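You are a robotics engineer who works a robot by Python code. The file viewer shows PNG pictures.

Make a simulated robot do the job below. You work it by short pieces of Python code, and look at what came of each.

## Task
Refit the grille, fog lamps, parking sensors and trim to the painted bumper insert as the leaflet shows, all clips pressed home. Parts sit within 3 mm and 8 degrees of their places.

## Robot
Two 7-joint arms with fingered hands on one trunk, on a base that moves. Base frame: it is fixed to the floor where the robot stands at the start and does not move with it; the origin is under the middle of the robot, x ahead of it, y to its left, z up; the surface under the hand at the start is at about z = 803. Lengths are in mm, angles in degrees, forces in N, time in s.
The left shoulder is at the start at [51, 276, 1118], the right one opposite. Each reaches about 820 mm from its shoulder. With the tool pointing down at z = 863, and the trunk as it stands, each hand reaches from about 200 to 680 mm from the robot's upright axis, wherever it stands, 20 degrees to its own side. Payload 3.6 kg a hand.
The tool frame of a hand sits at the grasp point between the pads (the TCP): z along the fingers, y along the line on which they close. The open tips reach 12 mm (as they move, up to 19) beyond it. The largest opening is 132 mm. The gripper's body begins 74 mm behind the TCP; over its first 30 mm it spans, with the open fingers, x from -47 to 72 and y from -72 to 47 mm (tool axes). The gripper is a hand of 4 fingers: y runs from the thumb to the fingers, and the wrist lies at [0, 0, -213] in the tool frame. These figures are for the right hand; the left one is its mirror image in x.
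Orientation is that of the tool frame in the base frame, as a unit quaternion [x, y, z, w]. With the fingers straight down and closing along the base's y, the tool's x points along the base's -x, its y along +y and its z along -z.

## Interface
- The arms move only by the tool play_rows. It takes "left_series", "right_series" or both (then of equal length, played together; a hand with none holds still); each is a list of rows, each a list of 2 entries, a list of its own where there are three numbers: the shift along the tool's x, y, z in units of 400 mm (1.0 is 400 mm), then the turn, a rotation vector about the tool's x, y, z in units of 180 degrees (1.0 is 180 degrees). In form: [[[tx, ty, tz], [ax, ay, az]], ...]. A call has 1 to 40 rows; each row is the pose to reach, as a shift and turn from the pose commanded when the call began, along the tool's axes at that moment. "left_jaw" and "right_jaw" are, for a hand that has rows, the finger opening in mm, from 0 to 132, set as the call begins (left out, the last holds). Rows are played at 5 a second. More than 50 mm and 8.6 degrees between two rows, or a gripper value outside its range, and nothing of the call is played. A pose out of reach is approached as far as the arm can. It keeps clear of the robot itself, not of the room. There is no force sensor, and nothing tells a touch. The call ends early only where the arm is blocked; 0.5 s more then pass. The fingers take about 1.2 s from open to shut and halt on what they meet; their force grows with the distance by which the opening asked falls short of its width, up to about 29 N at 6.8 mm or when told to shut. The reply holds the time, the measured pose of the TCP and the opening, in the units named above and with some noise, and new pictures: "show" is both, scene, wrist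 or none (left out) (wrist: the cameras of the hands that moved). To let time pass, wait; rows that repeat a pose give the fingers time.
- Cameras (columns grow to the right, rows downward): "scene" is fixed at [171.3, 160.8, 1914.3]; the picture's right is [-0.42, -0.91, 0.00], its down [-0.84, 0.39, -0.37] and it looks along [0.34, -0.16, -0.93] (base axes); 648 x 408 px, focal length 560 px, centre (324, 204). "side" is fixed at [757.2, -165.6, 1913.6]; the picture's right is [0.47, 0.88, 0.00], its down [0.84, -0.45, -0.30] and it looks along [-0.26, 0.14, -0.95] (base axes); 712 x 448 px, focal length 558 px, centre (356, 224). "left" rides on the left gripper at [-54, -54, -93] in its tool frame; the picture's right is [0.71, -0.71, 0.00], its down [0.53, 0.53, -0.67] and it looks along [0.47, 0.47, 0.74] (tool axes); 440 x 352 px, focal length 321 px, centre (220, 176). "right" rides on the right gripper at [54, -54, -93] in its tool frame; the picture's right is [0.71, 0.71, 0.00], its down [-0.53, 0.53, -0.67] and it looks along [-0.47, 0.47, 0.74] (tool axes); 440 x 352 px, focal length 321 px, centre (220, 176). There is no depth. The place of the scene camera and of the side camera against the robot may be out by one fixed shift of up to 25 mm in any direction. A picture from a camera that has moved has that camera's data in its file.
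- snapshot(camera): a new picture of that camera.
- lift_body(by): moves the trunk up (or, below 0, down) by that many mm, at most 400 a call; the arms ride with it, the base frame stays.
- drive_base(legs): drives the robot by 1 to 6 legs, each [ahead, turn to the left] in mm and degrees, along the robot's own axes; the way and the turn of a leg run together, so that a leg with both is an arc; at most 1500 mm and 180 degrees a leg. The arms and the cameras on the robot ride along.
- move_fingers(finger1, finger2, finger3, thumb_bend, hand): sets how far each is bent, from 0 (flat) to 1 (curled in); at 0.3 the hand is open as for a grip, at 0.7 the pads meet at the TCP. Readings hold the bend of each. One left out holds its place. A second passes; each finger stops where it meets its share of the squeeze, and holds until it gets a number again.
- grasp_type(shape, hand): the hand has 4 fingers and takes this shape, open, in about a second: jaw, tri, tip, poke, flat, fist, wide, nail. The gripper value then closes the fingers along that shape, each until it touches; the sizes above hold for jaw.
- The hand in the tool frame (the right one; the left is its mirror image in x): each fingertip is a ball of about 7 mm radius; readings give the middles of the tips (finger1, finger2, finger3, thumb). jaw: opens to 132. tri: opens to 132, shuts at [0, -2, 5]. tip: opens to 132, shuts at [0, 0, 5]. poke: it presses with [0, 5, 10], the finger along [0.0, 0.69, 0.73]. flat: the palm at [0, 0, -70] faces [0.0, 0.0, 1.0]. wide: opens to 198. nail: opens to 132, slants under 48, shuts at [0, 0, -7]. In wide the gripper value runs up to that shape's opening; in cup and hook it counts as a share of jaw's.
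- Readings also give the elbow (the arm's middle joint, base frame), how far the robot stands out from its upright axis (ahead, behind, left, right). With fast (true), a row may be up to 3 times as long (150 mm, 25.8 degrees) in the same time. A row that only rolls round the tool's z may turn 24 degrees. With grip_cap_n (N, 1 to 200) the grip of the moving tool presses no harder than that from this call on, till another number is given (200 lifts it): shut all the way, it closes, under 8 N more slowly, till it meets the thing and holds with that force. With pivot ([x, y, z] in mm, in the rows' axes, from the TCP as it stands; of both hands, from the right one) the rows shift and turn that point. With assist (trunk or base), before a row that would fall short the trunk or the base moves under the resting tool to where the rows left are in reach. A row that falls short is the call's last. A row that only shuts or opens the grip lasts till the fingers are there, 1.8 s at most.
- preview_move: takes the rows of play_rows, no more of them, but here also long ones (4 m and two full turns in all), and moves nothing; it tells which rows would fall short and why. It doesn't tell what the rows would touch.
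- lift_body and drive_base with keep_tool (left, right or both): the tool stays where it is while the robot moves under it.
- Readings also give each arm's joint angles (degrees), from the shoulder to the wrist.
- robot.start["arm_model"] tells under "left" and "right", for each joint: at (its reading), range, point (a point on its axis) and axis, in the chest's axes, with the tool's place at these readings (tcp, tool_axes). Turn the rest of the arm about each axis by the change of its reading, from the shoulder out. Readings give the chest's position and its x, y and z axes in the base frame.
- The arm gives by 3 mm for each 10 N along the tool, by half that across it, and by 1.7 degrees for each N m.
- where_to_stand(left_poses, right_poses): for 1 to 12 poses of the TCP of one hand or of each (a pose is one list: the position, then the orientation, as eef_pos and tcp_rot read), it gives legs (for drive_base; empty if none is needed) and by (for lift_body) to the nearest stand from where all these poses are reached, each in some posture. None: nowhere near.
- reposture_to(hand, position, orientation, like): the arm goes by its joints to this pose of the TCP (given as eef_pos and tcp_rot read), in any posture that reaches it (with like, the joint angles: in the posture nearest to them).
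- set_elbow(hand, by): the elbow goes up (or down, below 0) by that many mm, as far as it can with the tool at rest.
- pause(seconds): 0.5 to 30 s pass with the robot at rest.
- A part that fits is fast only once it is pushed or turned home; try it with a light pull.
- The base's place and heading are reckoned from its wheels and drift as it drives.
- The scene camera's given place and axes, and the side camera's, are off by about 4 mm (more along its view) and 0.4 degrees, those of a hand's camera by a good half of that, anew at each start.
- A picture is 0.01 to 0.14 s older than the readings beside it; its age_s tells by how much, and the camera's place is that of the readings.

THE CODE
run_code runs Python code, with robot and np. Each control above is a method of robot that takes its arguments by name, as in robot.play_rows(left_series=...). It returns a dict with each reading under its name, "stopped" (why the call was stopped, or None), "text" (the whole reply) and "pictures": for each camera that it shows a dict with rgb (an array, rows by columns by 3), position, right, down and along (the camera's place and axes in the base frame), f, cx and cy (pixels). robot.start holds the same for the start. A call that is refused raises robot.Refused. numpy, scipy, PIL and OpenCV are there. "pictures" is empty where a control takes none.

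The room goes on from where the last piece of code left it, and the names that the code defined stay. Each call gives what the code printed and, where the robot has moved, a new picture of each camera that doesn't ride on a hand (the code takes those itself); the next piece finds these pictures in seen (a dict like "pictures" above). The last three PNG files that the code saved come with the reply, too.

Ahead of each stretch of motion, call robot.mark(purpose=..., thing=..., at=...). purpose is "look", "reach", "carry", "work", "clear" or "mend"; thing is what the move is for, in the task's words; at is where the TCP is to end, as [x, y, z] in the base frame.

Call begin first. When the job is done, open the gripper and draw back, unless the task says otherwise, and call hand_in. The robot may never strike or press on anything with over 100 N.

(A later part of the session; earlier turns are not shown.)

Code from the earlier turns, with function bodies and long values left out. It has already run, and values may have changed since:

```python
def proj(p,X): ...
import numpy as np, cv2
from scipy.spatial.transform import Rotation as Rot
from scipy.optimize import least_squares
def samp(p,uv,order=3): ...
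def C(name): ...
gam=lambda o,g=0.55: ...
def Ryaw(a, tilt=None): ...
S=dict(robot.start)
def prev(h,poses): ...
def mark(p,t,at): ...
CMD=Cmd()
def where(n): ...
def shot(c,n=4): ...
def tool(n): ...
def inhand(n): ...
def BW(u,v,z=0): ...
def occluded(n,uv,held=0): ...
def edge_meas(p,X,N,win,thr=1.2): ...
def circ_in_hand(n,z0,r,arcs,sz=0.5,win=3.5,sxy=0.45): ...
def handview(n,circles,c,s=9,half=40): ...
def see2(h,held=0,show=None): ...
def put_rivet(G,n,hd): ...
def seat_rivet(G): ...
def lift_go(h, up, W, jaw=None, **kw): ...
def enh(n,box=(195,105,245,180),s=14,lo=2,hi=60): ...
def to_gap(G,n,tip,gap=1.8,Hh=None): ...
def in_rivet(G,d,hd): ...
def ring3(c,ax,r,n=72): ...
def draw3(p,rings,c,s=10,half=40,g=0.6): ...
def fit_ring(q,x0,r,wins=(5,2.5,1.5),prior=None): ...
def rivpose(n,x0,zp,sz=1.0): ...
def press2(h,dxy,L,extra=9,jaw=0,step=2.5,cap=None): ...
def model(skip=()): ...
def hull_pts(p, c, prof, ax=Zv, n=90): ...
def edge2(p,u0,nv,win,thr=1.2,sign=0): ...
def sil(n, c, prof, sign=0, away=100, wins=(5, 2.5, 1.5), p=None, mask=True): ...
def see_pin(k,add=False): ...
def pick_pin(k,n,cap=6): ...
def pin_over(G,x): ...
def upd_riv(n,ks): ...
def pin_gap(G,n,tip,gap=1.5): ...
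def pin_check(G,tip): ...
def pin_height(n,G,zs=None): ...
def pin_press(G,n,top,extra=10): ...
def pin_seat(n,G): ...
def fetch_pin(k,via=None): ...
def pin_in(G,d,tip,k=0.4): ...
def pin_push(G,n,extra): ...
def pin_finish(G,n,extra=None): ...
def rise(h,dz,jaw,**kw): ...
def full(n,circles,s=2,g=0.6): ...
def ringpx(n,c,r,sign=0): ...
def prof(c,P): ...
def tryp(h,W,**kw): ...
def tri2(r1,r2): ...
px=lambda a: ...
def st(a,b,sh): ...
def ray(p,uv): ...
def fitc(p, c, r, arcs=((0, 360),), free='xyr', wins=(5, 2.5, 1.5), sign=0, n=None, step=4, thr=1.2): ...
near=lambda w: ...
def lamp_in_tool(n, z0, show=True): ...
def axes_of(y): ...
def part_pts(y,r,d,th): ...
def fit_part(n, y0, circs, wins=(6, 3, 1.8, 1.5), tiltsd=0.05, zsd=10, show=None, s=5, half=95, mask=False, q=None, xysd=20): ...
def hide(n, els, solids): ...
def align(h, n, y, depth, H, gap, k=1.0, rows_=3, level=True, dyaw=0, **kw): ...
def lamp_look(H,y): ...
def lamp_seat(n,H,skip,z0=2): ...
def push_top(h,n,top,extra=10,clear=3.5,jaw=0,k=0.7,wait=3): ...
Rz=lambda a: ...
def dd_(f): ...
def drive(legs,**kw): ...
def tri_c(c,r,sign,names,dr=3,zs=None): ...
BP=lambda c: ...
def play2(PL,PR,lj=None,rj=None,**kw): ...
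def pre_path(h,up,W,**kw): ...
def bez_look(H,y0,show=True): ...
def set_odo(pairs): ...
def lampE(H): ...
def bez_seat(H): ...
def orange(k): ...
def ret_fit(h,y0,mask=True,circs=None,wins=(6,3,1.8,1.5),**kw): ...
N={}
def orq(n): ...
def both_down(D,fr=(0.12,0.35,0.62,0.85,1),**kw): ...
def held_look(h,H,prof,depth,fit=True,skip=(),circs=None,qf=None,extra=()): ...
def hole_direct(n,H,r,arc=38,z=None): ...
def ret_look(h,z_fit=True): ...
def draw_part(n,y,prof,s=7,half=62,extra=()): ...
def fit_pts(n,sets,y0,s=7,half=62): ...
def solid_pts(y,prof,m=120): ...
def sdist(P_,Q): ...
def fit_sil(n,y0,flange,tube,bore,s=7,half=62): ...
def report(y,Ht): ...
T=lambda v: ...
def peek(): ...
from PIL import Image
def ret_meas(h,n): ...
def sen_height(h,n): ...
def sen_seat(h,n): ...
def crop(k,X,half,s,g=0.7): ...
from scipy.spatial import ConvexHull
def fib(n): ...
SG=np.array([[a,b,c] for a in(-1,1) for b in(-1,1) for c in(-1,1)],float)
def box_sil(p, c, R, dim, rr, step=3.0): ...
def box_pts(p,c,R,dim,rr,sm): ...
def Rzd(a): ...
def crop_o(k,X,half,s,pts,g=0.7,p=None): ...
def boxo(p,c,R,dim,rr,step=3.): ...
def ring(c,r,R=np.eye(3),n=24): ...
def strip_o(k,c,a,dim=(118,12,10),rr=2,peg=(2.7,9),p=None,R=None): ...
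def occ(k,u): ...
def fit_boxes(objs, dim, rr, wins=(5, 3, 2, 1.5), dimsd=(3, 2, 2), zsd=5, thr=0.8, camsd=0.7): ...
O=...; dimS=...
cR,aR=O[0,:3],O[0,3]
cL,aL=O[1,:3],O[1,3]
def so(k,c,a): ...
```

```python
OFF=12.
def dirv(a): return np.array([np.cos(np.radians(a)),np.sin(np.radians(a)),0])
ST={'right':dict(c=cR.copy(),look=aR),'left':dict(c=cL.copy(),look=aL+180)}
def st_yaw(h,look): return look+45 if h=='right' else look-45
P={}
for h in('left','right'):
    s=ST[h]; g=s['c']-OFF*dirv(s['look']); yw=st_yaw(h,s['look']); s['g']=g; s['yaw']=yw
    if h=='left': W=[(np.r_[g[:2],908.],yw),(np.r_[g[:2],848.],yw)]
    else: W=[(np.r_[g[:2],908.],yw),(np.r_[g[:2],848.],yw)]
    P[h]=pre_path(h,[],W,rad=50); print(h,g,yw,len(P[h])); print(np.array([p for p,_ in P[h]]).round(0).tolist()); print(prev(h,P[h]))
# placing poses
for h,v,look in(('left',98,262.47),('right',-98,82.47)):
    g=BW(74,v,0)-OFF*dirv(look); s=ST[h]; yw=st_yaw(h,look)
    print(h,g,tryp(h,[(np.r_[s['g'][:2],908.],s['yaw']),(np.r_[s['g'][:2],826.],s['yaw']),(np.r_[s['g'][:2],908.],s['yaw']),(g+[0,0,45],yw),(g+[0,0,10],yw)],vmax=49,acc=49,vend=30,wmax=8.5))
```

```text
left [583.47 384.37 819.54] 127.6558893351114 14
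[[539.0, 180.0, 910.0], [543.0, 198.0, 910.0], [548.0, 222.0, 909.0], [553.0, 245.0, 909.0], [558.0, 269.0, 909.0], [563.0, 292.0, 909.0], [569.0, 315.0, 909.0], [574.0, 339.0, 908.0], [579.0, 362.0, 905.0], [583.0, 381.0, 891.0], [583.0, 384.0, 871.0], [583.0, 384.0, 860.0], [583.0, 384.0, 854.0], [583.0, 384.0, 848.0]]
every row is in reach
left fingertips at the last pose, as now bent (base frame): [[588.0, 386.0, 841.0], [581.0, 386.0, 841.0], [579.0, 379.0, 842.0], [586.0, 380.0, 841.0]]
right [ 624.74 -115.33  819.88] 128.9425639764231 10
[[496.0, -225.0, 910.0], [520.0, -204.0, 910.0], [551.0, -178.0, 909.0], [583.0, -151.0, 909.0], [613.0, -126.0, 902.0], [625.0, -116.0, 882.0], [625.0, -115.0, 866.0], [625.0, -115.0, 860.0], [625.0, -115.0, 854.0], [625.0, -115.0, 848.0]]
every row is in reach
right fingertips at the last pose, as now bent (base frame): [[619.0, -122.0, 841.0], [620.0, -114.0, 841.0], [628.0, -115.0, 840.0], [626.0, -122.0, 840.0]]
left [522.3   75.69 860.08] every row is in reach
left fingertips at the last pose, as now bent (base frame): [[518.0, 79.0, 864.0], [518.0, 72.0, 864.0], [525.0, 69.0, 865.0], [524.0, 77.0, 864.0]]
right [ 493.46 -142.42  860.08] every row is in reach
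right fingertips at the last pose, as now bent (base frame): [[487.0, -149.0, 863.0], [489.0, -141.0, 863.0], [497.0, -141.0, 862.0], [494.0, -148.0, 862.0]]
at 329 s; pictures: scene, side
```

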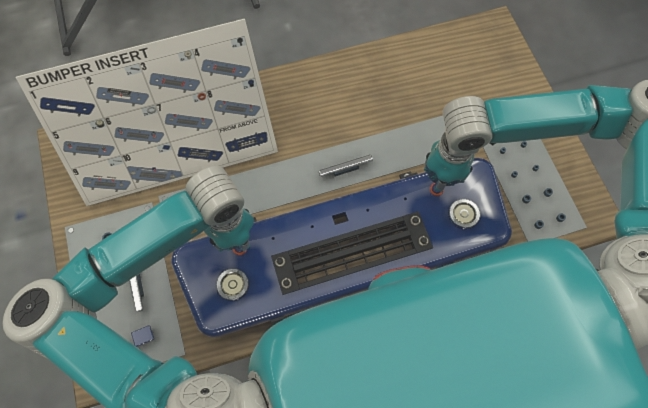

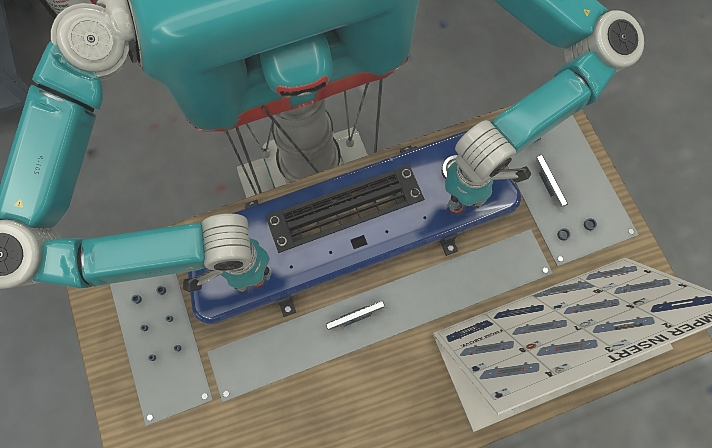

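```python
mark('reach','chrome trim strips',np.r_[ST['left']['g'][:2],826])
play2(P['left'],P['right'],40,40)
dimS=np.array([119.4,13.5,9.7])
ims=[]
for h in('left','right'):
    n=shot(h,10); N[h]=n; t,R=where(n); s=ST[h]
    ims.append(crop_o(n,t+R@[0,0,5],150,3,strip_o(n,s['c'],s['look'],dimS,peg=(2.7,8))+[boxo(C(n),np.r_[s['c'][:2],808.7],Rzd(s['look']),(56,19,12),0.05)]))
Image.fromarray(np.hstack(ims)).save('a.png')
```

```text
left 331.9 [582.1 383.5 847.3] err [-1.3 -0.8 -0.7] 40.0 None
right 331.9 [ 624.9 -116.2  846.9] err [ 0.2 -0.9 -1.1] 39.6 None
left189 tool [582.26 383.36 847.58] d [-1.21 -1.02 -0.42] drot [-0.09 -0.02  0.1 ]
right190 tool [ 624.57 -116.48  846.74] d [-0.17 -1.16 -1.26] drot [0.06 0.07 0.03]
at 332 s; pictures: scene, side, a.png
```

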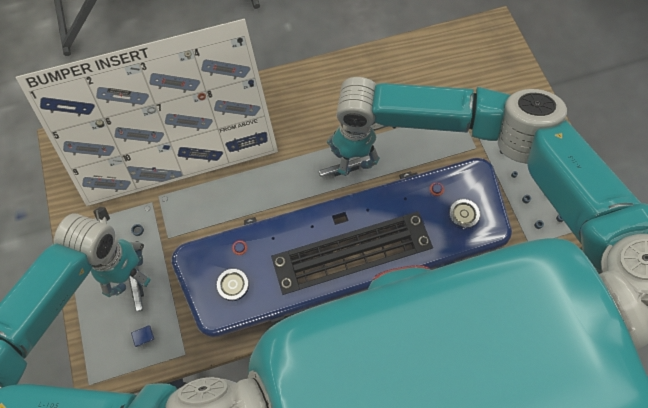

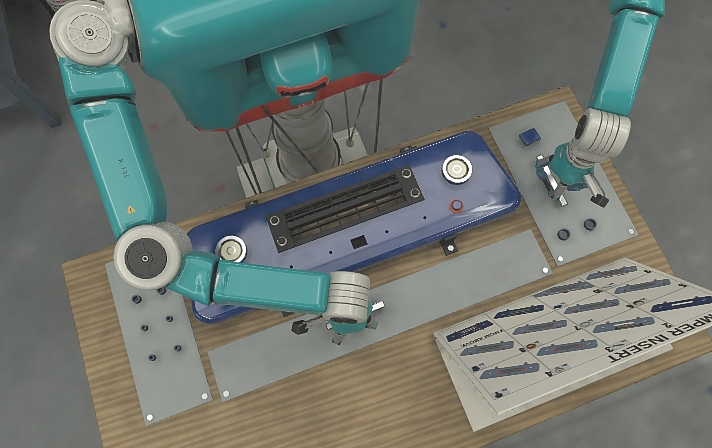

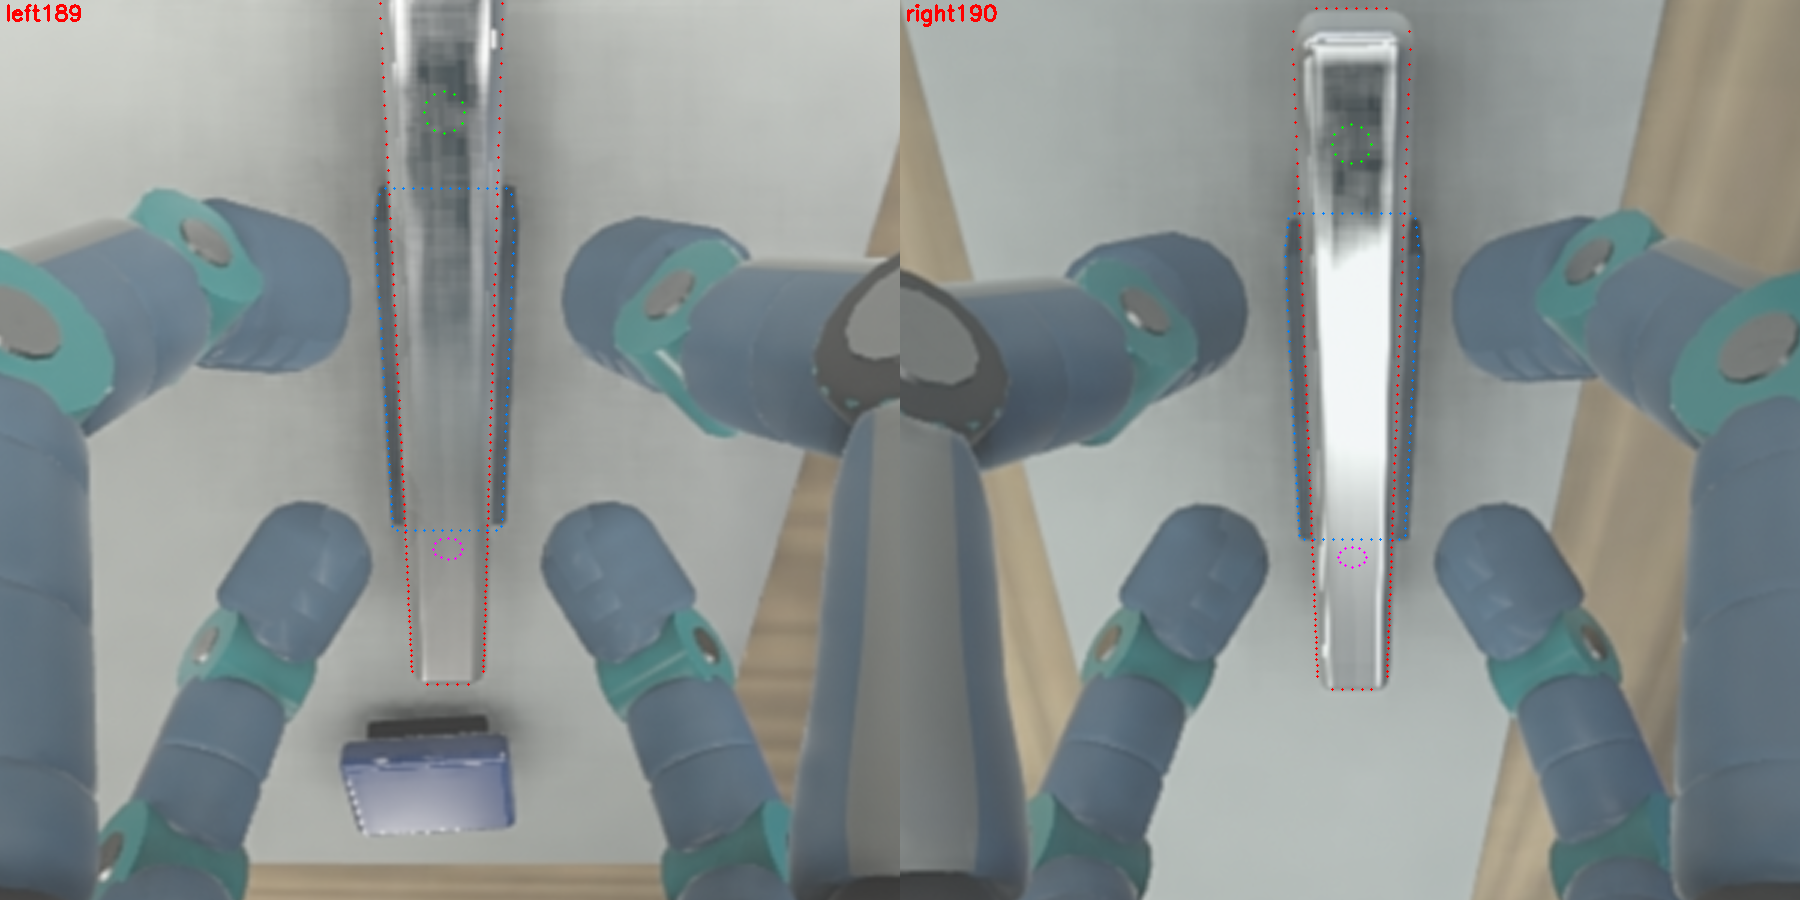

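```python
def fit_box1(n,c0,R0,dim,rr,sd=(3,3,1),rsd=(0.5,0.5,3),wins=(2.5,1.8,1.3),p=None,thr=0.8,mask=True,step=2.,keep=None):
    # pose of a rounded box in one picture; sd along the box's own axes (mm, degrees)
    p=p or C(n); x=np.zeros(6); sdv=np.r_[sd,np.radians(rsd)]
    def pose(x): return c0+R0@x[:3],R0@Rot.from_rotvec(x[3:]).as_matrix()
    for w in wins:
        c,R=pose(x); sm=box_sil(p,c,R,dim,rr,step); X,Nn,T=box_pts(p,c,R,dim,rr,sm)
        u0=proj(p,X); tn=proj(p,X+0.1*T)-u0; nv=np.stack([tn[:,1],-tn[:,0]],1); nv/=np.linalg.norm(nv,axis=1)[:,None]
        nv*=np.sign(np.sum(nv*(proj(p,X+0.1*Nn)-u0),1))[:,None]
        U,ok_=edge2(p,u0,nv,w,thr=thr,sign=0); ok_&=(u0[:,0]>3)&(u0[:,1]>3)&(u0[:,0]<p['rgb'].shape[1]-3)&(u0[:,1]<p['rgb'].shape[0]-3)
        if mask: ok_&=~occ(n,u0)
        if keep: ok_&=keep((X-c)@R)
        sm,U,nv=sm[ok_],U[ok_],nv[ok_]
        def res(x):
            c,R=pose(x); return np.sum((proj(p,box_pts(p,c,R,dim,rr,sm)[0])-U)*nv,1)
        def f(x):
            r_=res(x); return np.r_[r_/np.sqrt(1+(r_/(w/3))**2)/0.9,x/sdv]
        sol=least_squares(f,x); x=sol.x
    s_=np.sqrt(np.diag(np.linalg.inv(sol.jac.T@sol.jac))); r_=res(x)
    print(n,'box d',x[:3].round(2),'rot',np.degrees(x[3:]).round(2),'sd',s_[:3].round(2),np.degrees(s_[3:]).round(2),'n',len(r_),'med',np.median(r_).round(2),np.median(np.abs(r_)).round(2))
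    c,R=pose(x); X=box_pts(p,c,R,dim,rr,sm)[0]
    return c,R,[X[np.abs(r_)>=0.5],X[np.abs(r_)<0.5]]
ims=[]
for h in('left','right'):
    n=N[h]; s=ST[h]; c,R,pts=fit_box1(n,s['c'],Rzd(s['look']),dimS,2,sd=(3,3,0.5),rsd=(0.1,0.1,3))
    t,Rt=tool(n); s['c1']=c; s['look1']=np.degrees(np.arctan2(R[1,0],R[0,0])); print(h,c,s['look1'],'in tool',Rt.T@(c-t))
    ims.append(crop_o(n,t+Rt@[0,0,15],135,4,pts)[:,300:780])
Image.fromarray(np.hstack(ims)).save('a.png')
```

```text
left189 box d [-1.44  0.07  0.25] rot [-0.   -0.    0.22] sd [0.63 0.05 0.44] [0.1  0.1  0.08] n 201 med -0.27 0.35
left [572.99 385.65 819.79] 172.87820686555298 in tool [ 5.9   7.53 27.79]
right190 box d [0.26 0.19 0.17] rot [ 0.   -0.    0.21] sd [0.13 0.05 0.28] [0.1  0.1  0.09] n 179 med -0.1 0.27
right [ 625.85 -103.12  820.04] 84.1507003287934 in tool [-9.41  9.55 26.71]
at 332 s; pictures: a.png
```

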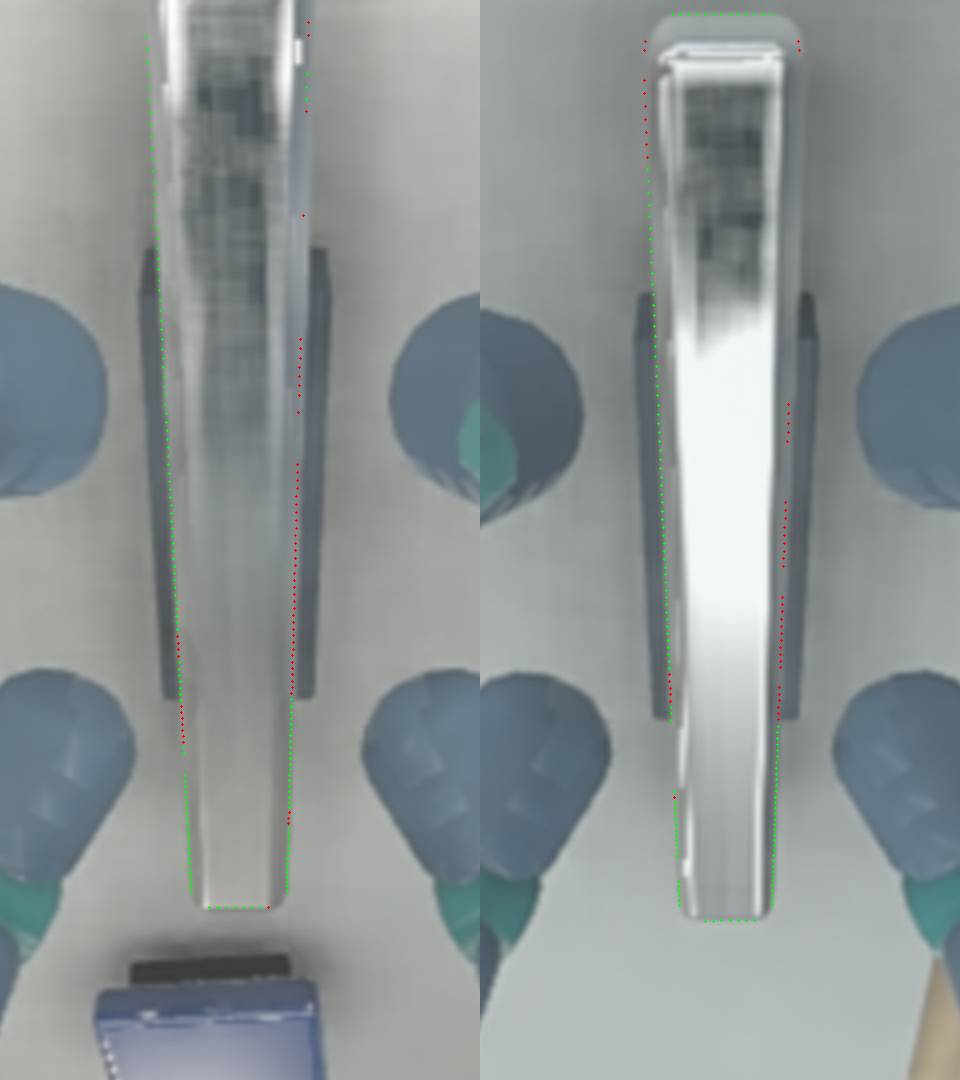

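```python
D={}
for h in('left','right'):
    s=ST[h]; t,Rt=tool(N[h]); g=s['c1']-13*dirv(s['look1']); D[h]=np.r_[(g-t)[:2]*0.9,826.4-t[2]]; print(h,D[h])
both_down(D)
dimS=np.array([119.4,13.9,9.7]); ims=[]
for h in('left','right'):
    n=shot(h,10); N[h]=n; t,Rt=where(n); s=ST[h]; c,R,pts=fit_box1(n,s['c1'],Rzd(s['look1']),dimS,2,sd=(3,3,1),rsd=(0.1,0.1,3))
    s['c2']=c; s['R2']=R; print(h,c,np.degrees(np.arctan2(R[1,0],R[0,0])),'in tool',Rt.T@(c-t),S[h+'_fingertips'])
    ims.append(crop_o(n,t+Rt@[0,0,5],150,3,pts))
Image.fromarray(np.hstack(ims)).save('a.png')
```

```text
left [  3.27   0.62 -21.18]
right [ -0.04   0.39 -20.34]
left 333.2 [585.8 383.5 825.3] err [-0.9 -1.5 -1.5] 40.0 None
right 333.2 [ 623.7 -117.   826.1] err [-1.  -2.1 -1.6] 39.6 None
left191 tool [585.1  383.75 825.72] d [-1.63 -1.24 -1.1 ] drot [0.   0.1  0.17]
left191 box d [ 1.94  1.15 -0.08] rot [-0.    0.02 -0.21] sd [0.48 0.03 0.29] [0.1  0.1  0.05] n 242 med -0.0 0.14
left [570.93 384.75 819.71] 172.6706814367843 in tool [10.58  9.48  6.04] [[-25.2, -0.1, 5.2], [0.4, 27.2, 5.8], [27.1, 0.5, 5.2], [-0.3, -27.5, 4.6]]
right192 tool [ 623.46 -116.9   825.84] d [-1.24 -1.97 -1.82] drot [-0.01  0.05 -0.  ]
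right192 box d [-0.8   0.55  0.39] rot [ 0.    0.01 -0.32] sd [0.12 0.04 0.24] [0.1  0.09 0.06] n 231 med 0.01 0.14
right [ 625.21 -103.85  820.43] 83.83328606212586 in tool [-9.57  9.04  5.41] [[27.0, 0.3, 4.3], [-0.4, 27.3, 4.8], [-27.3, -0.6, 4.0], [0.7, -27.2, 5.0]]
at 333 s; pictures: scene, side, a.png
```

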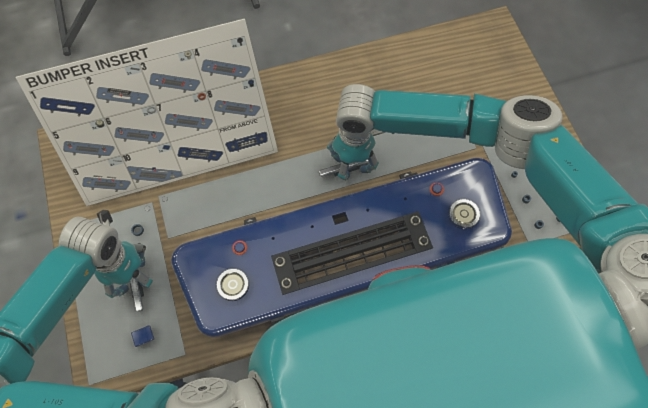

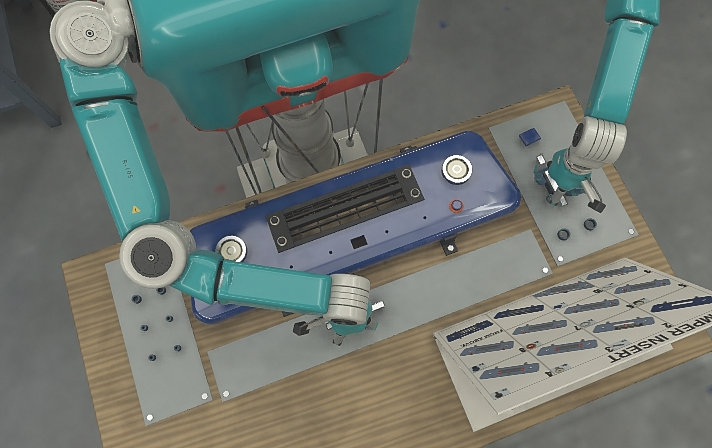

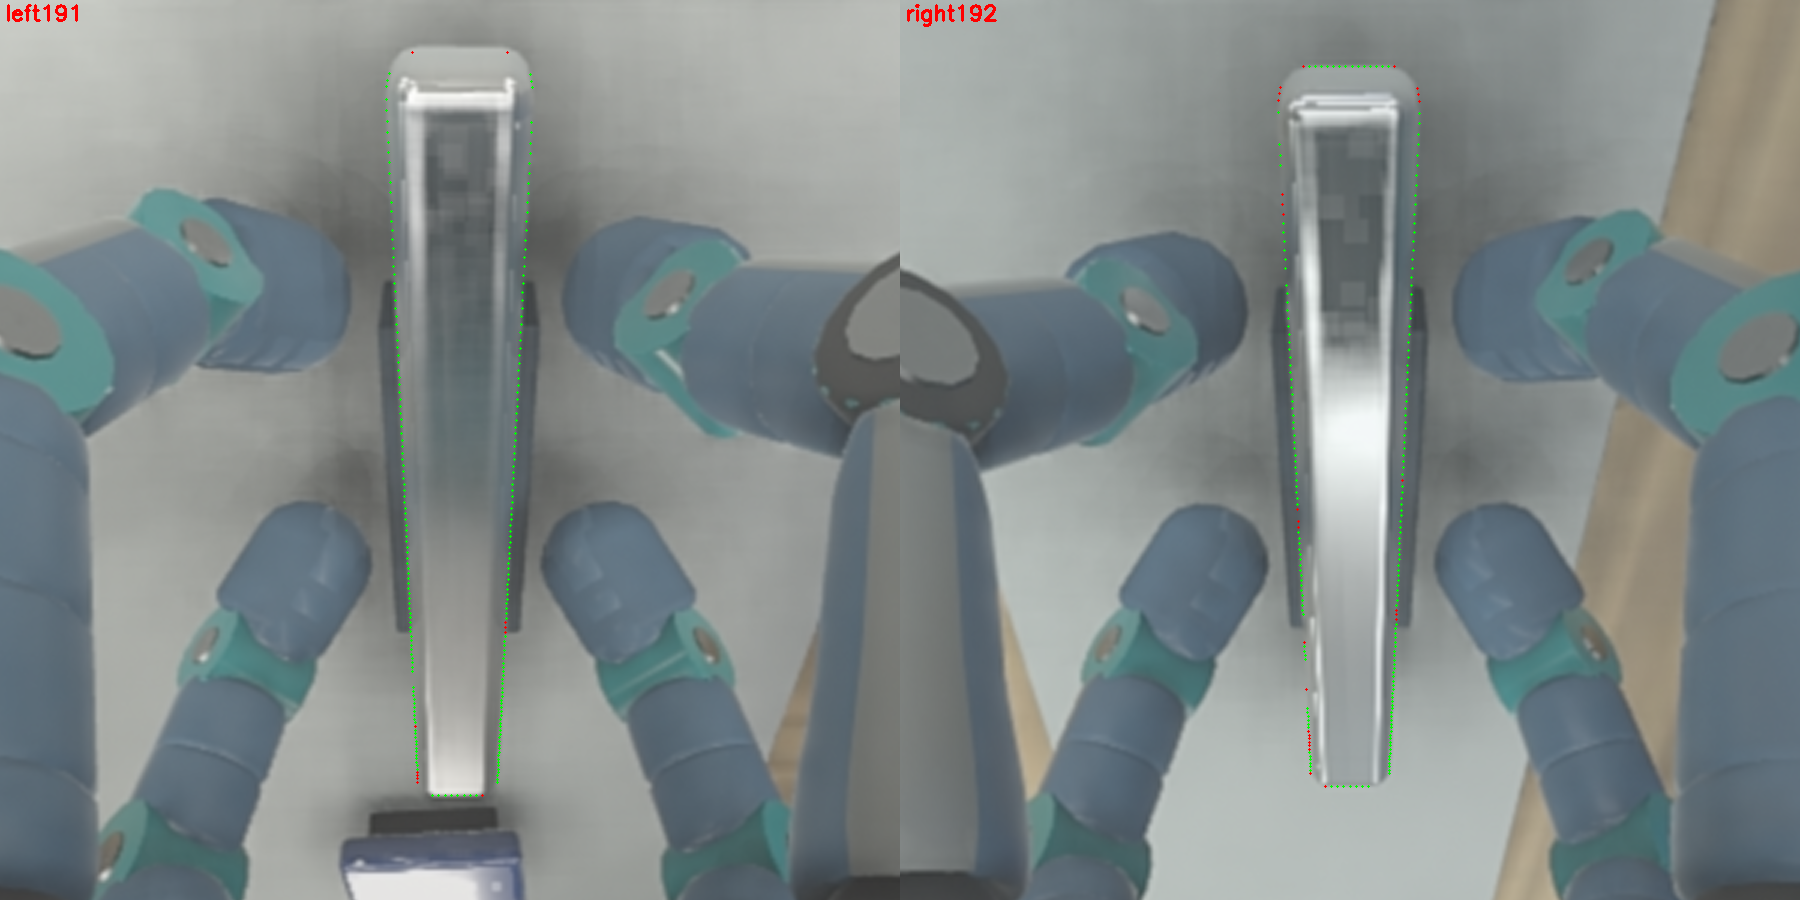

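```python
PP={h:[(CMD[h][0]+[0,0,0.8],CMD[h][1])]*4 for h in('left','right')}
play2(PP['left'],PP['right'],0,0,grip_cap_n=9)
ims=[]
for h in('left','right'):
    n=shot(h,10); N[h]=n; t,Rt=where(n); s=ST[h]; c,R,pts=fit_box1(n,s['c2'],s['R2'],dimS,2,sd=(3,3,1),rsd=(0.1,0.3,3),wins=(4,2.5,1.5))
    print(h,c,np.degrees(np.arctan2(R[1,0],R[0,0])),'in tool',Rt.T@(c-t),S[h+'_fingertips'])
    ims.append(crop_o(n,t+Rt@[0,0,5],150,3,pts))
Image.fromarray(np.hstack(ims)).save('a.png')
```

```text
left 334.8 [584.7 384.7 825.4] err [-2.  -0.2 -2.2] 20.2 None
right 334.8 [ 624.5 -116.5  826.7] err [-0.2 -1.5 -1.8] 20.4 None
left193 tool [584.74 384.96 826.43] d [-1.99 -0.03 -1.19] drot [-0.09 -0.01  0.19]
left193 box d [-0.47  0.27  1.04] rot [-0.   -0.14  1.01] sd [0.19 0.05 0.38] [0.1  0.25 0.08] n 158 med -0.03 0.22
left [571.36 384.42 820.75] 173.67642594788694 in tool [10.89  7.8   5.68] [[-17.1, 0.7, 4.8], [0.4, 17.9, 6.3], [18.1, -0.3, 6.4], [0.0, -15.4, 4.4]]
right194 tool [ 624.52 -116.03  826.44] d [-0.18 -1.1  -2.02] drot [ 0.07  0.04 -0.01]
right194 box d [-0.32 -0.21  0.48] rot [ 0.   -0.03  0.13] sd [0.2  0.06 0.4 ] [0.1  0.24 0.08] n 138 med 0.17 0.43
right [ 625.39 -104.19  820.9 ] 83.96054008525874 in tool [-8.12  8.66  5.55] [[17.3, -0.6, 5.4], [0.4, 17.9, 6.5], [-17.9, 0.6, 5.7], [0.1, -16.0, 4.8]]
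at 335 s; pictures: scene, side, a.png
```

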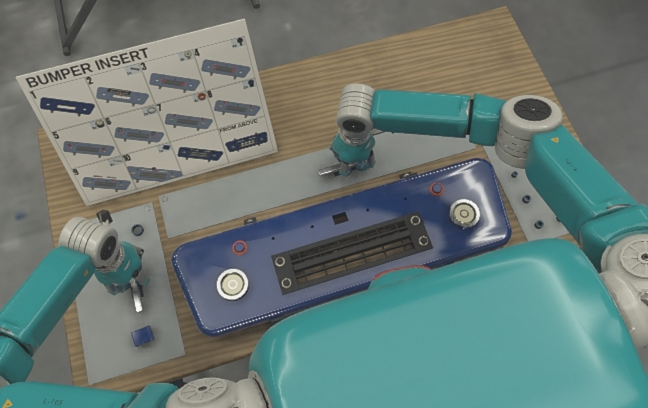

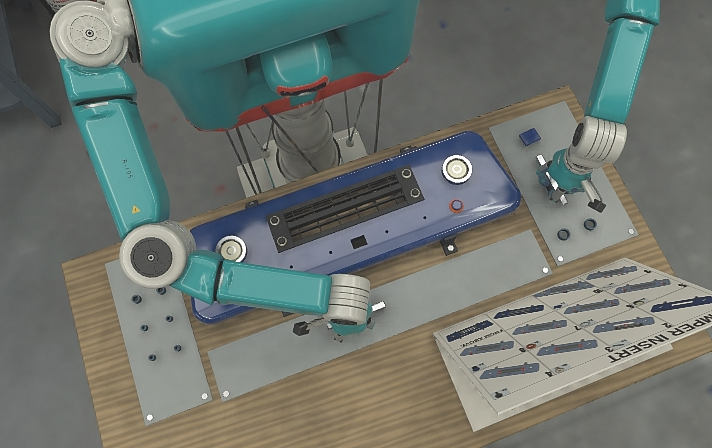

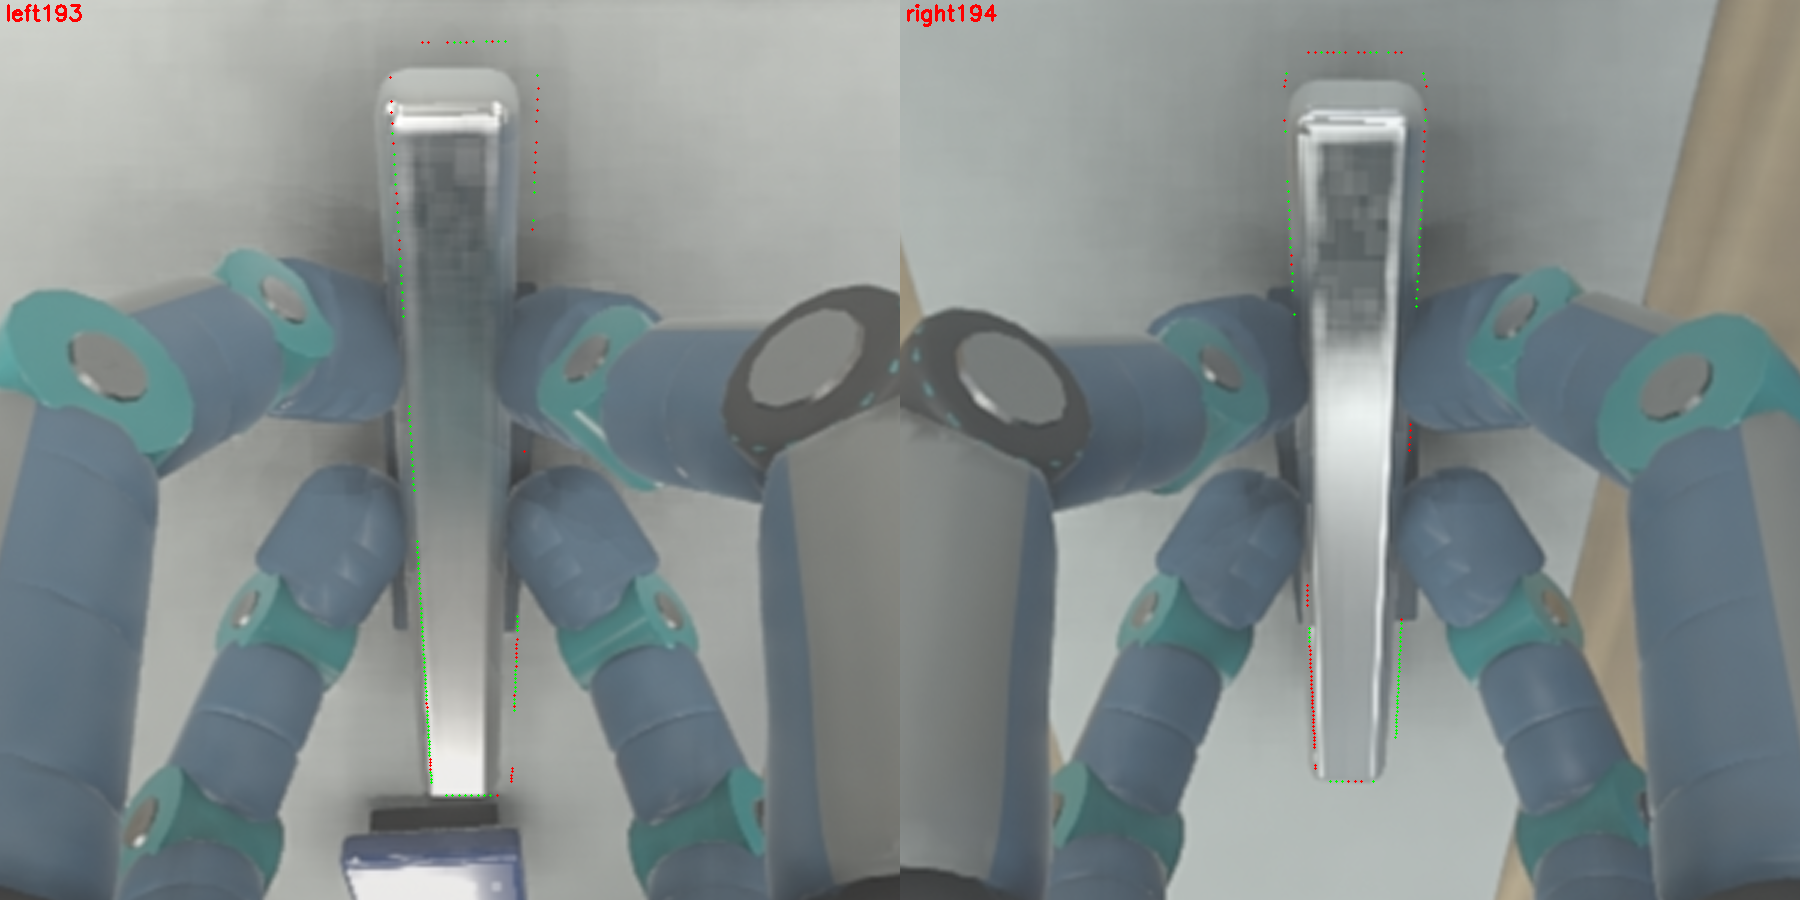

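```python
def prof(n,a,b,m=9,wd=6):
    # grey profile from pixel a to pixel b, averaged sideways
    p=C(n); a=np.array(a,float); b=np.array(b,float); L=np.linalg.norm(b-a); d=(b-a)/L; s=np.arange(0,L,0.25); t=np.linspace(-wd,wd,m)
    UV=a+s[:,None,None]*d+t[None,:,None]*np.array([-d[1],d[0]]); g=samp(p,UV).mean((1,2)); return s,g
import matplotlib; matplotlib.use('Agg')
```

```text
Traceback (most recent call last):
  File "code208", line 5, in <module>
    import matplotlib; matplotlib.use('Agg')
    ^^^^^^^^^^^^^^^^^
ModuleNotFoundError: No module named 'matplotlib'
at 335 s; pictures: none, as the robot has not moved
```

```python
def zoom(n,x0,y0,w,h,s,pts=(),g=0.8,p=None):
    p=p or C(n); UV=np.stack(np.meshgrid(x0+(np.arange(w*s)+0.5)/s,y0+(np.arange(h*s)+0.5)/s),-1)
    im=np.ascontiguousarray(gam(np.clip(samp(p,UV),0,255),g)); cv2.putText(im,n,(5,15),0,0.5,(255,0,0),1)
    for Q,col in zip(pts,[(255,0,0),(0,255,0),(255,0,255),(0,128,255),(255,255,0),(0,255,255)]*3):
        if len(Q):
            for a in (proj(p,Q)-[x0,y0])*s: cv2.circle(im,(int(a[0]),int(a[1])),1,col,-1)
    return im
rows_=[]
for y0 in(10,225):
    rows_.append(np.hstack([zoom(n,185,y0,70,60,7) for n in('left191','left193','right192','right194')]))
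Image.fromarray(np.vstack(rows_)).save('a.png')
for n in('left191','left193','right192','right194'):
    t,R=tool(n); print(n,proj(C(n),t+R@[0,0,5]),inhand(n)['position'])
```

```text
left191 [216.74 149.74] [-51.36 -53.04 -92.04]
left193 [216.74 149.74] [-51.36 -53.04 -92.04]
right192 [219.74 153.49] [ 55.11 -54.58 -94.49]
right194 [219.74 153.49] [ 55.11 -54.58 -94.49]
at 335 s; pictures: a.png
```

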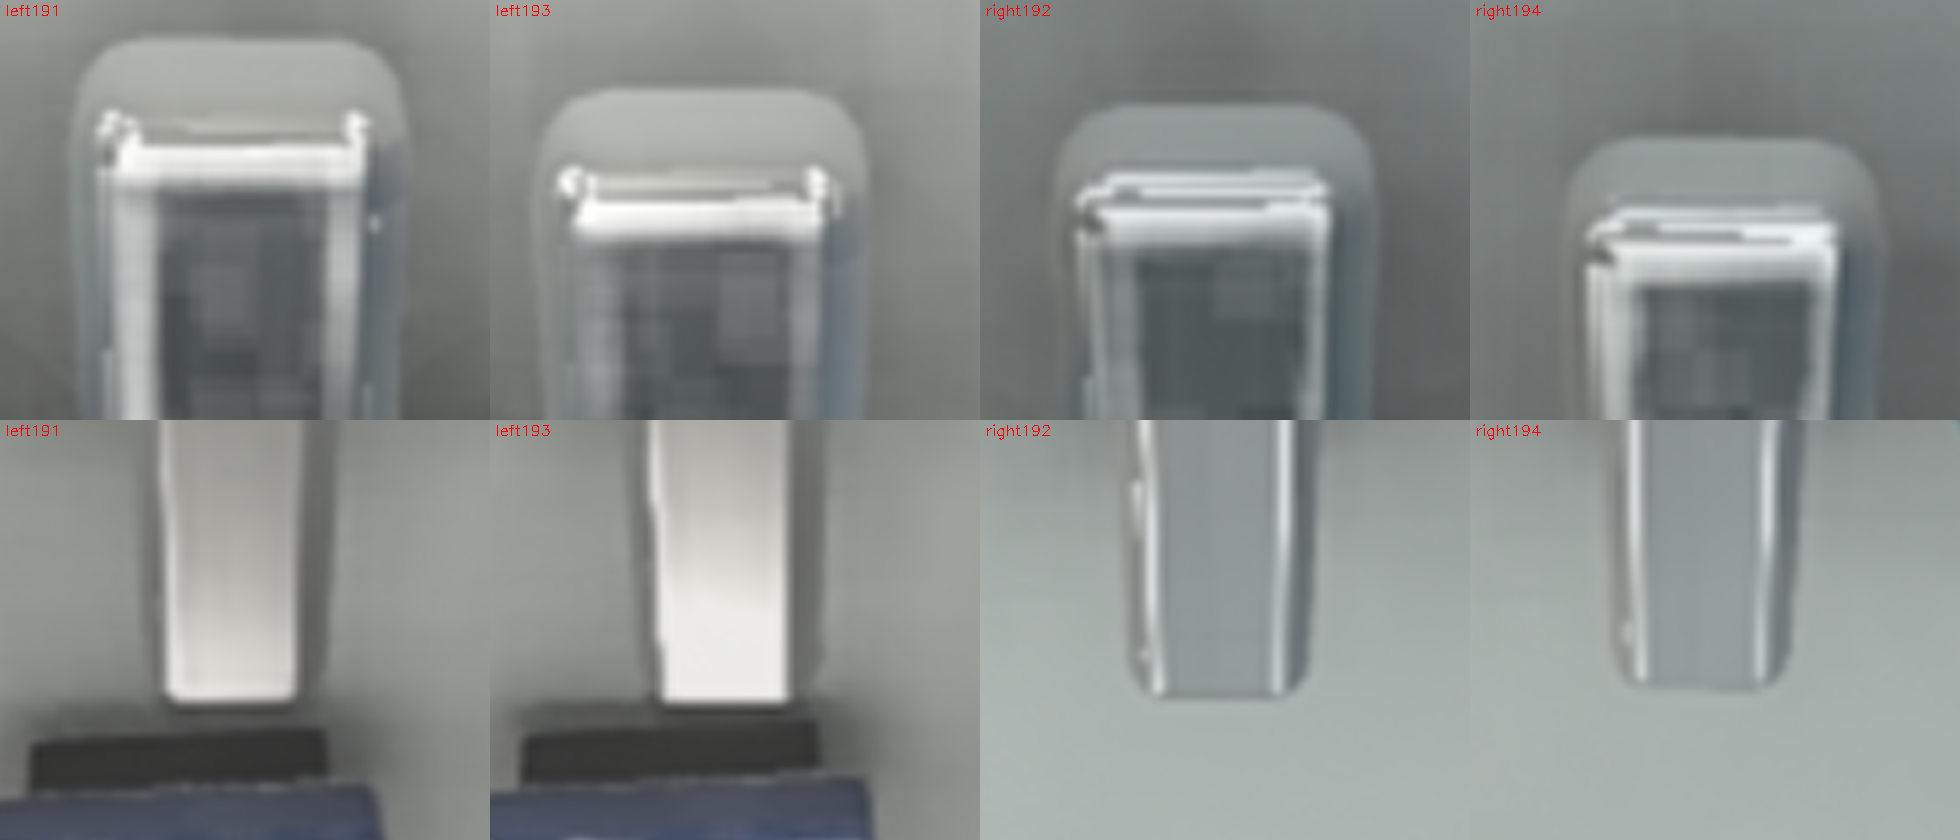

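```python
O,dS=fit_boxes([(['left171','right172','right190','right192'],[625.6,-103.5,819.9,83.9]),(['left22','left130','left126','left191'],[571.4,385.2,819.7,-7.3])],np.array([120,14,10.]),3,wins=(2,1.5,1.2),dimsd=(1,0.5,0.5),zsd=0.5)
def tool_strip(h,al,lat,z):
    # strip pose in the tool frame: along the view, sideways, height
    ex=np.array([1,1,0.])/2**.5 if h=='left' else np.array([-1,1,0.])/2**.5
    ez=np.array([0,0,-1.]); R=np.stack([ex,np.cross(ez,ex),ez],1); return R@[al,lat,-z],R
def ends_guess(h,n,near,far,z0=6.5):
    q=inhand(n)
    def f(x):
        c,R=tool_strip(h,x[0],x[1],x[2]); R=R@Rzd(x[3]); out=[]
        for sg,sz,u in((-1,-1,near),(1,1,far)):
            X=c+R@[sg*(dS[0]/2-3),0,sz*(dS[2]/2-3)]; nr=np.cross(X-q['position'],R[:,1]); nr/=np.linalg.norm(nr); nr*=np.sign(nr@(X-c))
            out.append(proj(q,X+3*nr)-u)
        return np.r_[np.concatenate(out),(x[2]-z0)/3]
    x=least_squares(f,[13,0,z0,0]).x; print('guess',x.round(2)); c,R=tool_strip(h,*x[:3]); return c,R@Rzd(x[3])
SP={}; ims=[]
for h,n,near,far in(('left','left191',(185+238/7,10+39/7),(185+232/7,225+(707-420)/7)),('left','left193',(185+(700-490)/7,10+89/7),(185+(727-490)/7,225+(709-420)/7)),('right','right192',(185+(1216-980)/7,10+104/7),(185+(1218-980)/7,225+(699-420)/7)),('right','right194',(185+(1724-1470)/7,10+139/7),(185+(1702-1470)/7,225+(690-420)/7))):
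    c,R=ends_guess(h,n,np.array(near),np.array(far)); c,R,pts=fit_box1(n,c,R,dS,3,sd=(2,2,1),rsd=(0.1,0.5,2),wins=(1.5,1.2),p=inhand(n)); SP[h]=(c,R); print(c.round(2))
    ims.append(zoom(n,165,5,110,280,4,pts,p=inhand(n)))
Image.fromarray(np.hstack(ims)).save('a.png')
```

```text
[[ 625.28 -103.43  820.12   83.86]
 [ 571.34  384.75  819.97   -7.35]] dim [120.12  14.04   9.88]
[('left171', 88, 0.1, [-0.1, 0.1, 0.1]), ('right172', 97, 0.18, [0.5, -0.0, -0.2]), ('right190', 212, 0.11, [-0.4, -0.4, -0.1]), ('right192', 218, 0.11, [0.1, 0.3, -0.3]), ('left22', 115, 0.21, [0.2, 0.3, 0.2]), ('left130', 33, 0.1, [-0.1, -0.2, -0.4]), ('left126', 39, 0.09, [-0.1, -0.1, -0.2]), ('left191', 245, 0.11, [0.0, 0.0, -0.0])]
guess [13.63  0.63  5.2  -0.22]
left191 box d [ 0.17  0.15 -0.56] rot [0.   0.06 0.06] sd [0.14 0.03 0.29] [0.1  0.23 0.06] n 245 med 0.02 0.12
[10.3   9.21  5.76]
guess [15.93  0.22  6.43  0.53]
left193 box d [-0.13  0.08  0.03] rot [0.   0.55 0.07] sd [0.2  0.05 0.4 ] [0.1  0.29 0.07] n 170 med -0.01 0.22
[11.38 10.95  6.4 ]
guess [13.29 -0.37  5.54 -0.12]
right192 box d [-0.04 -0.01  0.25] rot [0.   0.02 0.  ] sd [0.17 0.04 0.32] [0.1  0.25 0.06] n 219 med 0.0 0.12
[-9.63  9.1   5.29]
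guess [15.34 -0.23  7.54 -0.73]
right194 box d [-0.23 -0.04  0.48] rot [ 0.    0.27 -0.11] sd [0.24 0.05 0.48] [0.1  0.34 0.07] n 158 med -0.03 0.22
[-10.87  10.5    7.06]
at 335 s; pictures: a.png
```

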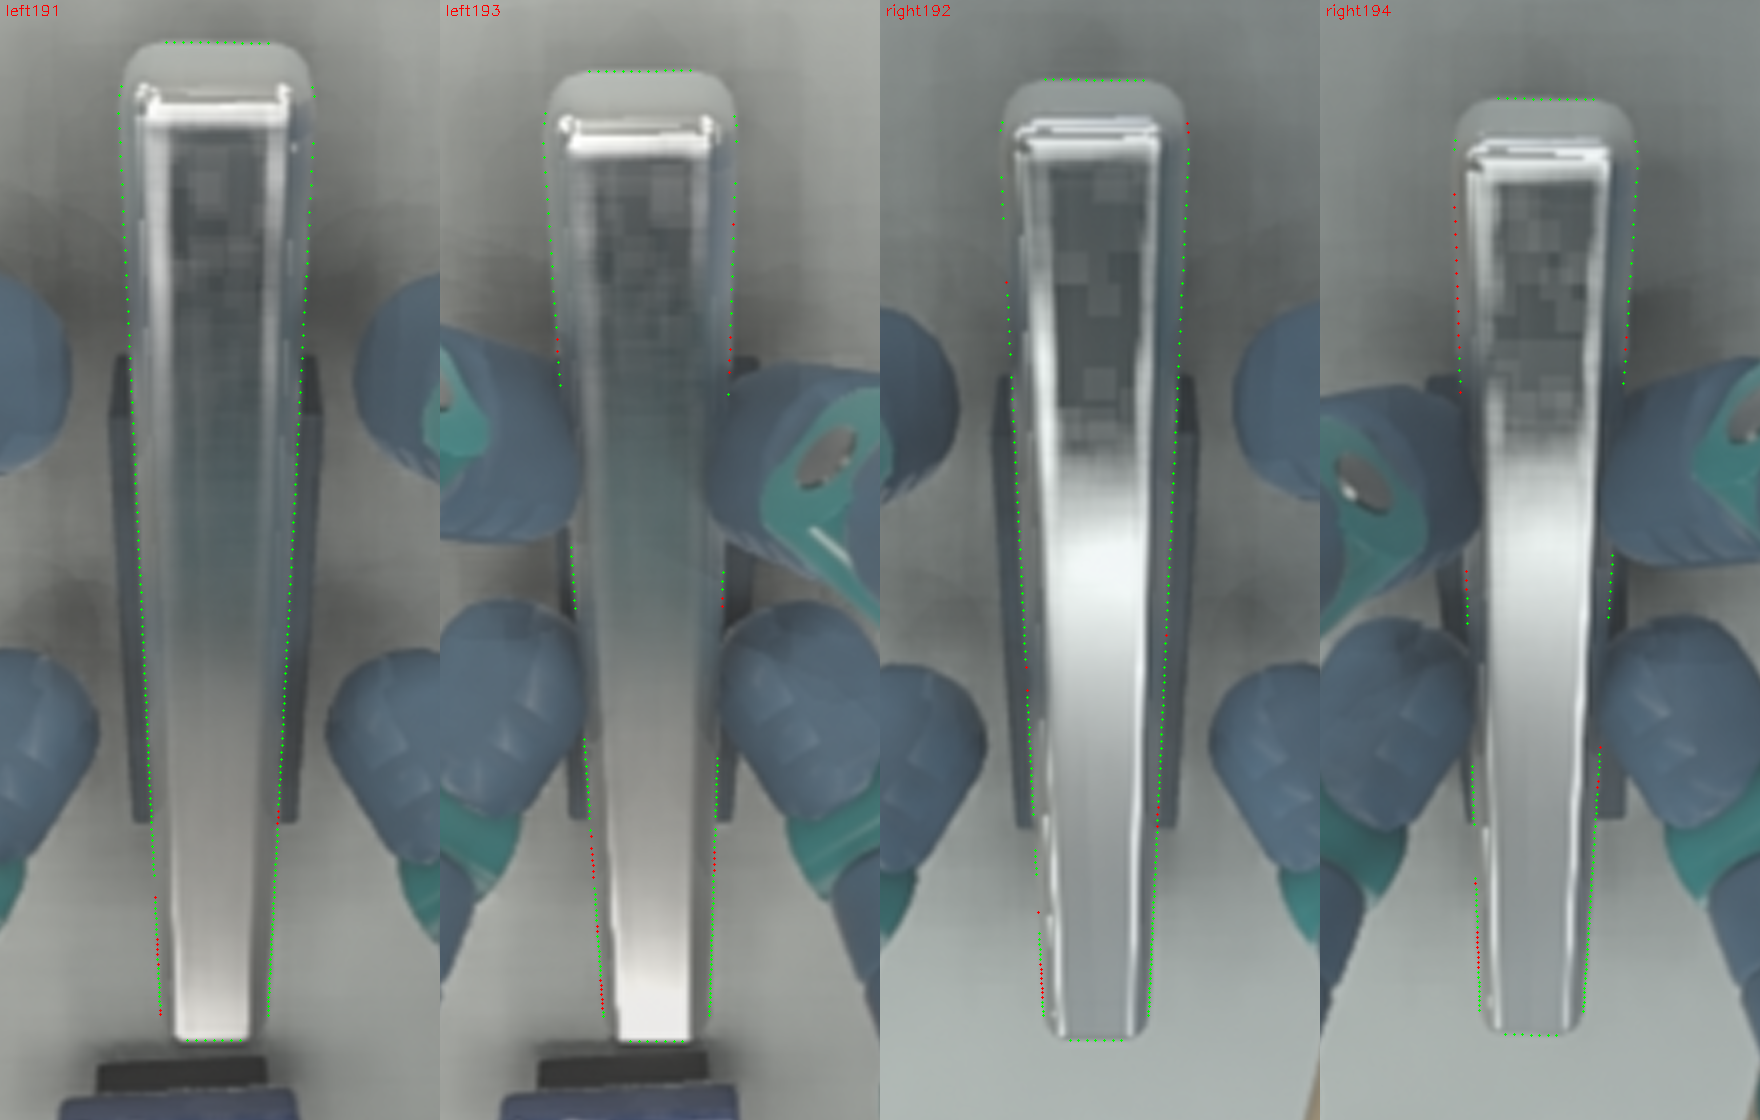

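```python
dS=np.array([120,14,10.])
LOOK={'left':262.47,'right':82.47}; VC={'left':98,'right':-98}
def strip_tool_target(h,du,gap):
    c,R=SP[h]; yw=st_yaw(h,LOOK[h]); Rt=Ryaw(yw); ax=Rt@R[:,0]; yw+=(LOOK[h]-np.degrees(np.arctan2(ax[1],ax[0]))+180)%360-180; Rt=Ryaw(yw)
    return BW(74+du,VC[h],5+8+gap)-Rt@c,yw
P={}
for h in('left','right'):
    p0,R0=CMD[h]; tg,yw=strip_tool_target(h,16,13); y0=ST[h]['yaw']
    W=[(np.r_[p0[:2],906.],y0),(np.r_[tg[:2],906.],yw),(tg,yw)]
    P[h]=pre_path(h,[5,16],W,rad=30); print(h,tg,yw,len(P[h]),np.array([p for p,_ in P[h]]).round(0).tolist())
mark('carry','chrome trim strips',strip_tool_target('left',0,-8)[0])
play2(P['left'],P['right'])
ims=[]
def holes_o(): return np.vstack([ring(BW(74,v,0),3.1,n=16) for v in(-138,-58,58,138)])
for h in('left','right'):
    n=shot(h,10); N[h]=n; t,Rt=where(n); c,R=SP[h]; print(S[h+'_fingertips'])
    ims.append(zoom(n,110,0,220,320,4,[boxo(C(n),t+Rt@c,Rt@R,dS,3),holes_o()]))
Image.fromarray(np.hstack(ims)).save('a.png')
```

```text
left [538.52  77.37 892.49] 216.86307525397444 19 [[587.0, 385.0, 833.0], [587.0, 385.0, 844.0], [587.0, 385.0, 859.0], [586.0, 382.0, 891.0], [582.0, 356.0, 906.0], [578.0, 329.0, 906.0], [574.0, 301.0, 906.0], [569.0, 274.0, 906.0], [565.0, 247.0, 906.0], [561.0, 219.0, 906.0], [556.0, 192.0, 906.0], [552.0, 165.0, 906.0], [548.0, 137.0, 906.0], [544.0, 111.0, 906.0], [541.0, 94.0, 906.0], [540.0, 84.0, 904.0], [539.0, 80.0, 903.0], [539.0, 77.0, 898.0], [539.0, 77.0, 892.0]]
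right [ 508.88 -147.59  893.14] 128.30641585053698 11 [[625.0, -115.0, 833.0], [625.0, -115.0, 844.0], [625.0, -115.0, 860.0], [622.0, -116.0, 891.0], [589.0, -125.0, 906.0], [554.0, -135.0, 906.0], [530.0, -142.0, 906.0], [518.0, -145.0, 905.0], [512.0, -147.0, 903.0], [509.0, -148.0, 899.0], [509.0, -148.0, 893.0]]
left 339.0 [538.2  75.6 892.2] err [-0.3 -1.7 -0.3] 20.1 None
right 339.0 [ 509.1 -148.4  891.7] err [ 0.2 -0.8 -1.4] 20.4 None
left195 tool [538.31  75.78 892.59] d [-0.2  -1.6   0.11] drot [ 0.15 -0.06 -0.05]
[[-15.6, 0.2, 4.9], [0.4, 17.9, 6.3], [18.1, -0.3, 6.4], [0.0, -15.4, 4.4]]
right196 tool [ 508.76 -148.52  891.51] d [-0.11 -0.92 -1.63] drot [ 0.08 -0.09  0.17]
[[16.2, 0.6, 4.8], [0.4, 17.9, 6.5], [-17.9, 0.6, 5.7], [0.1, -16.0, 4.8]]
at 339 s; pictures: scene, side, a.png
```

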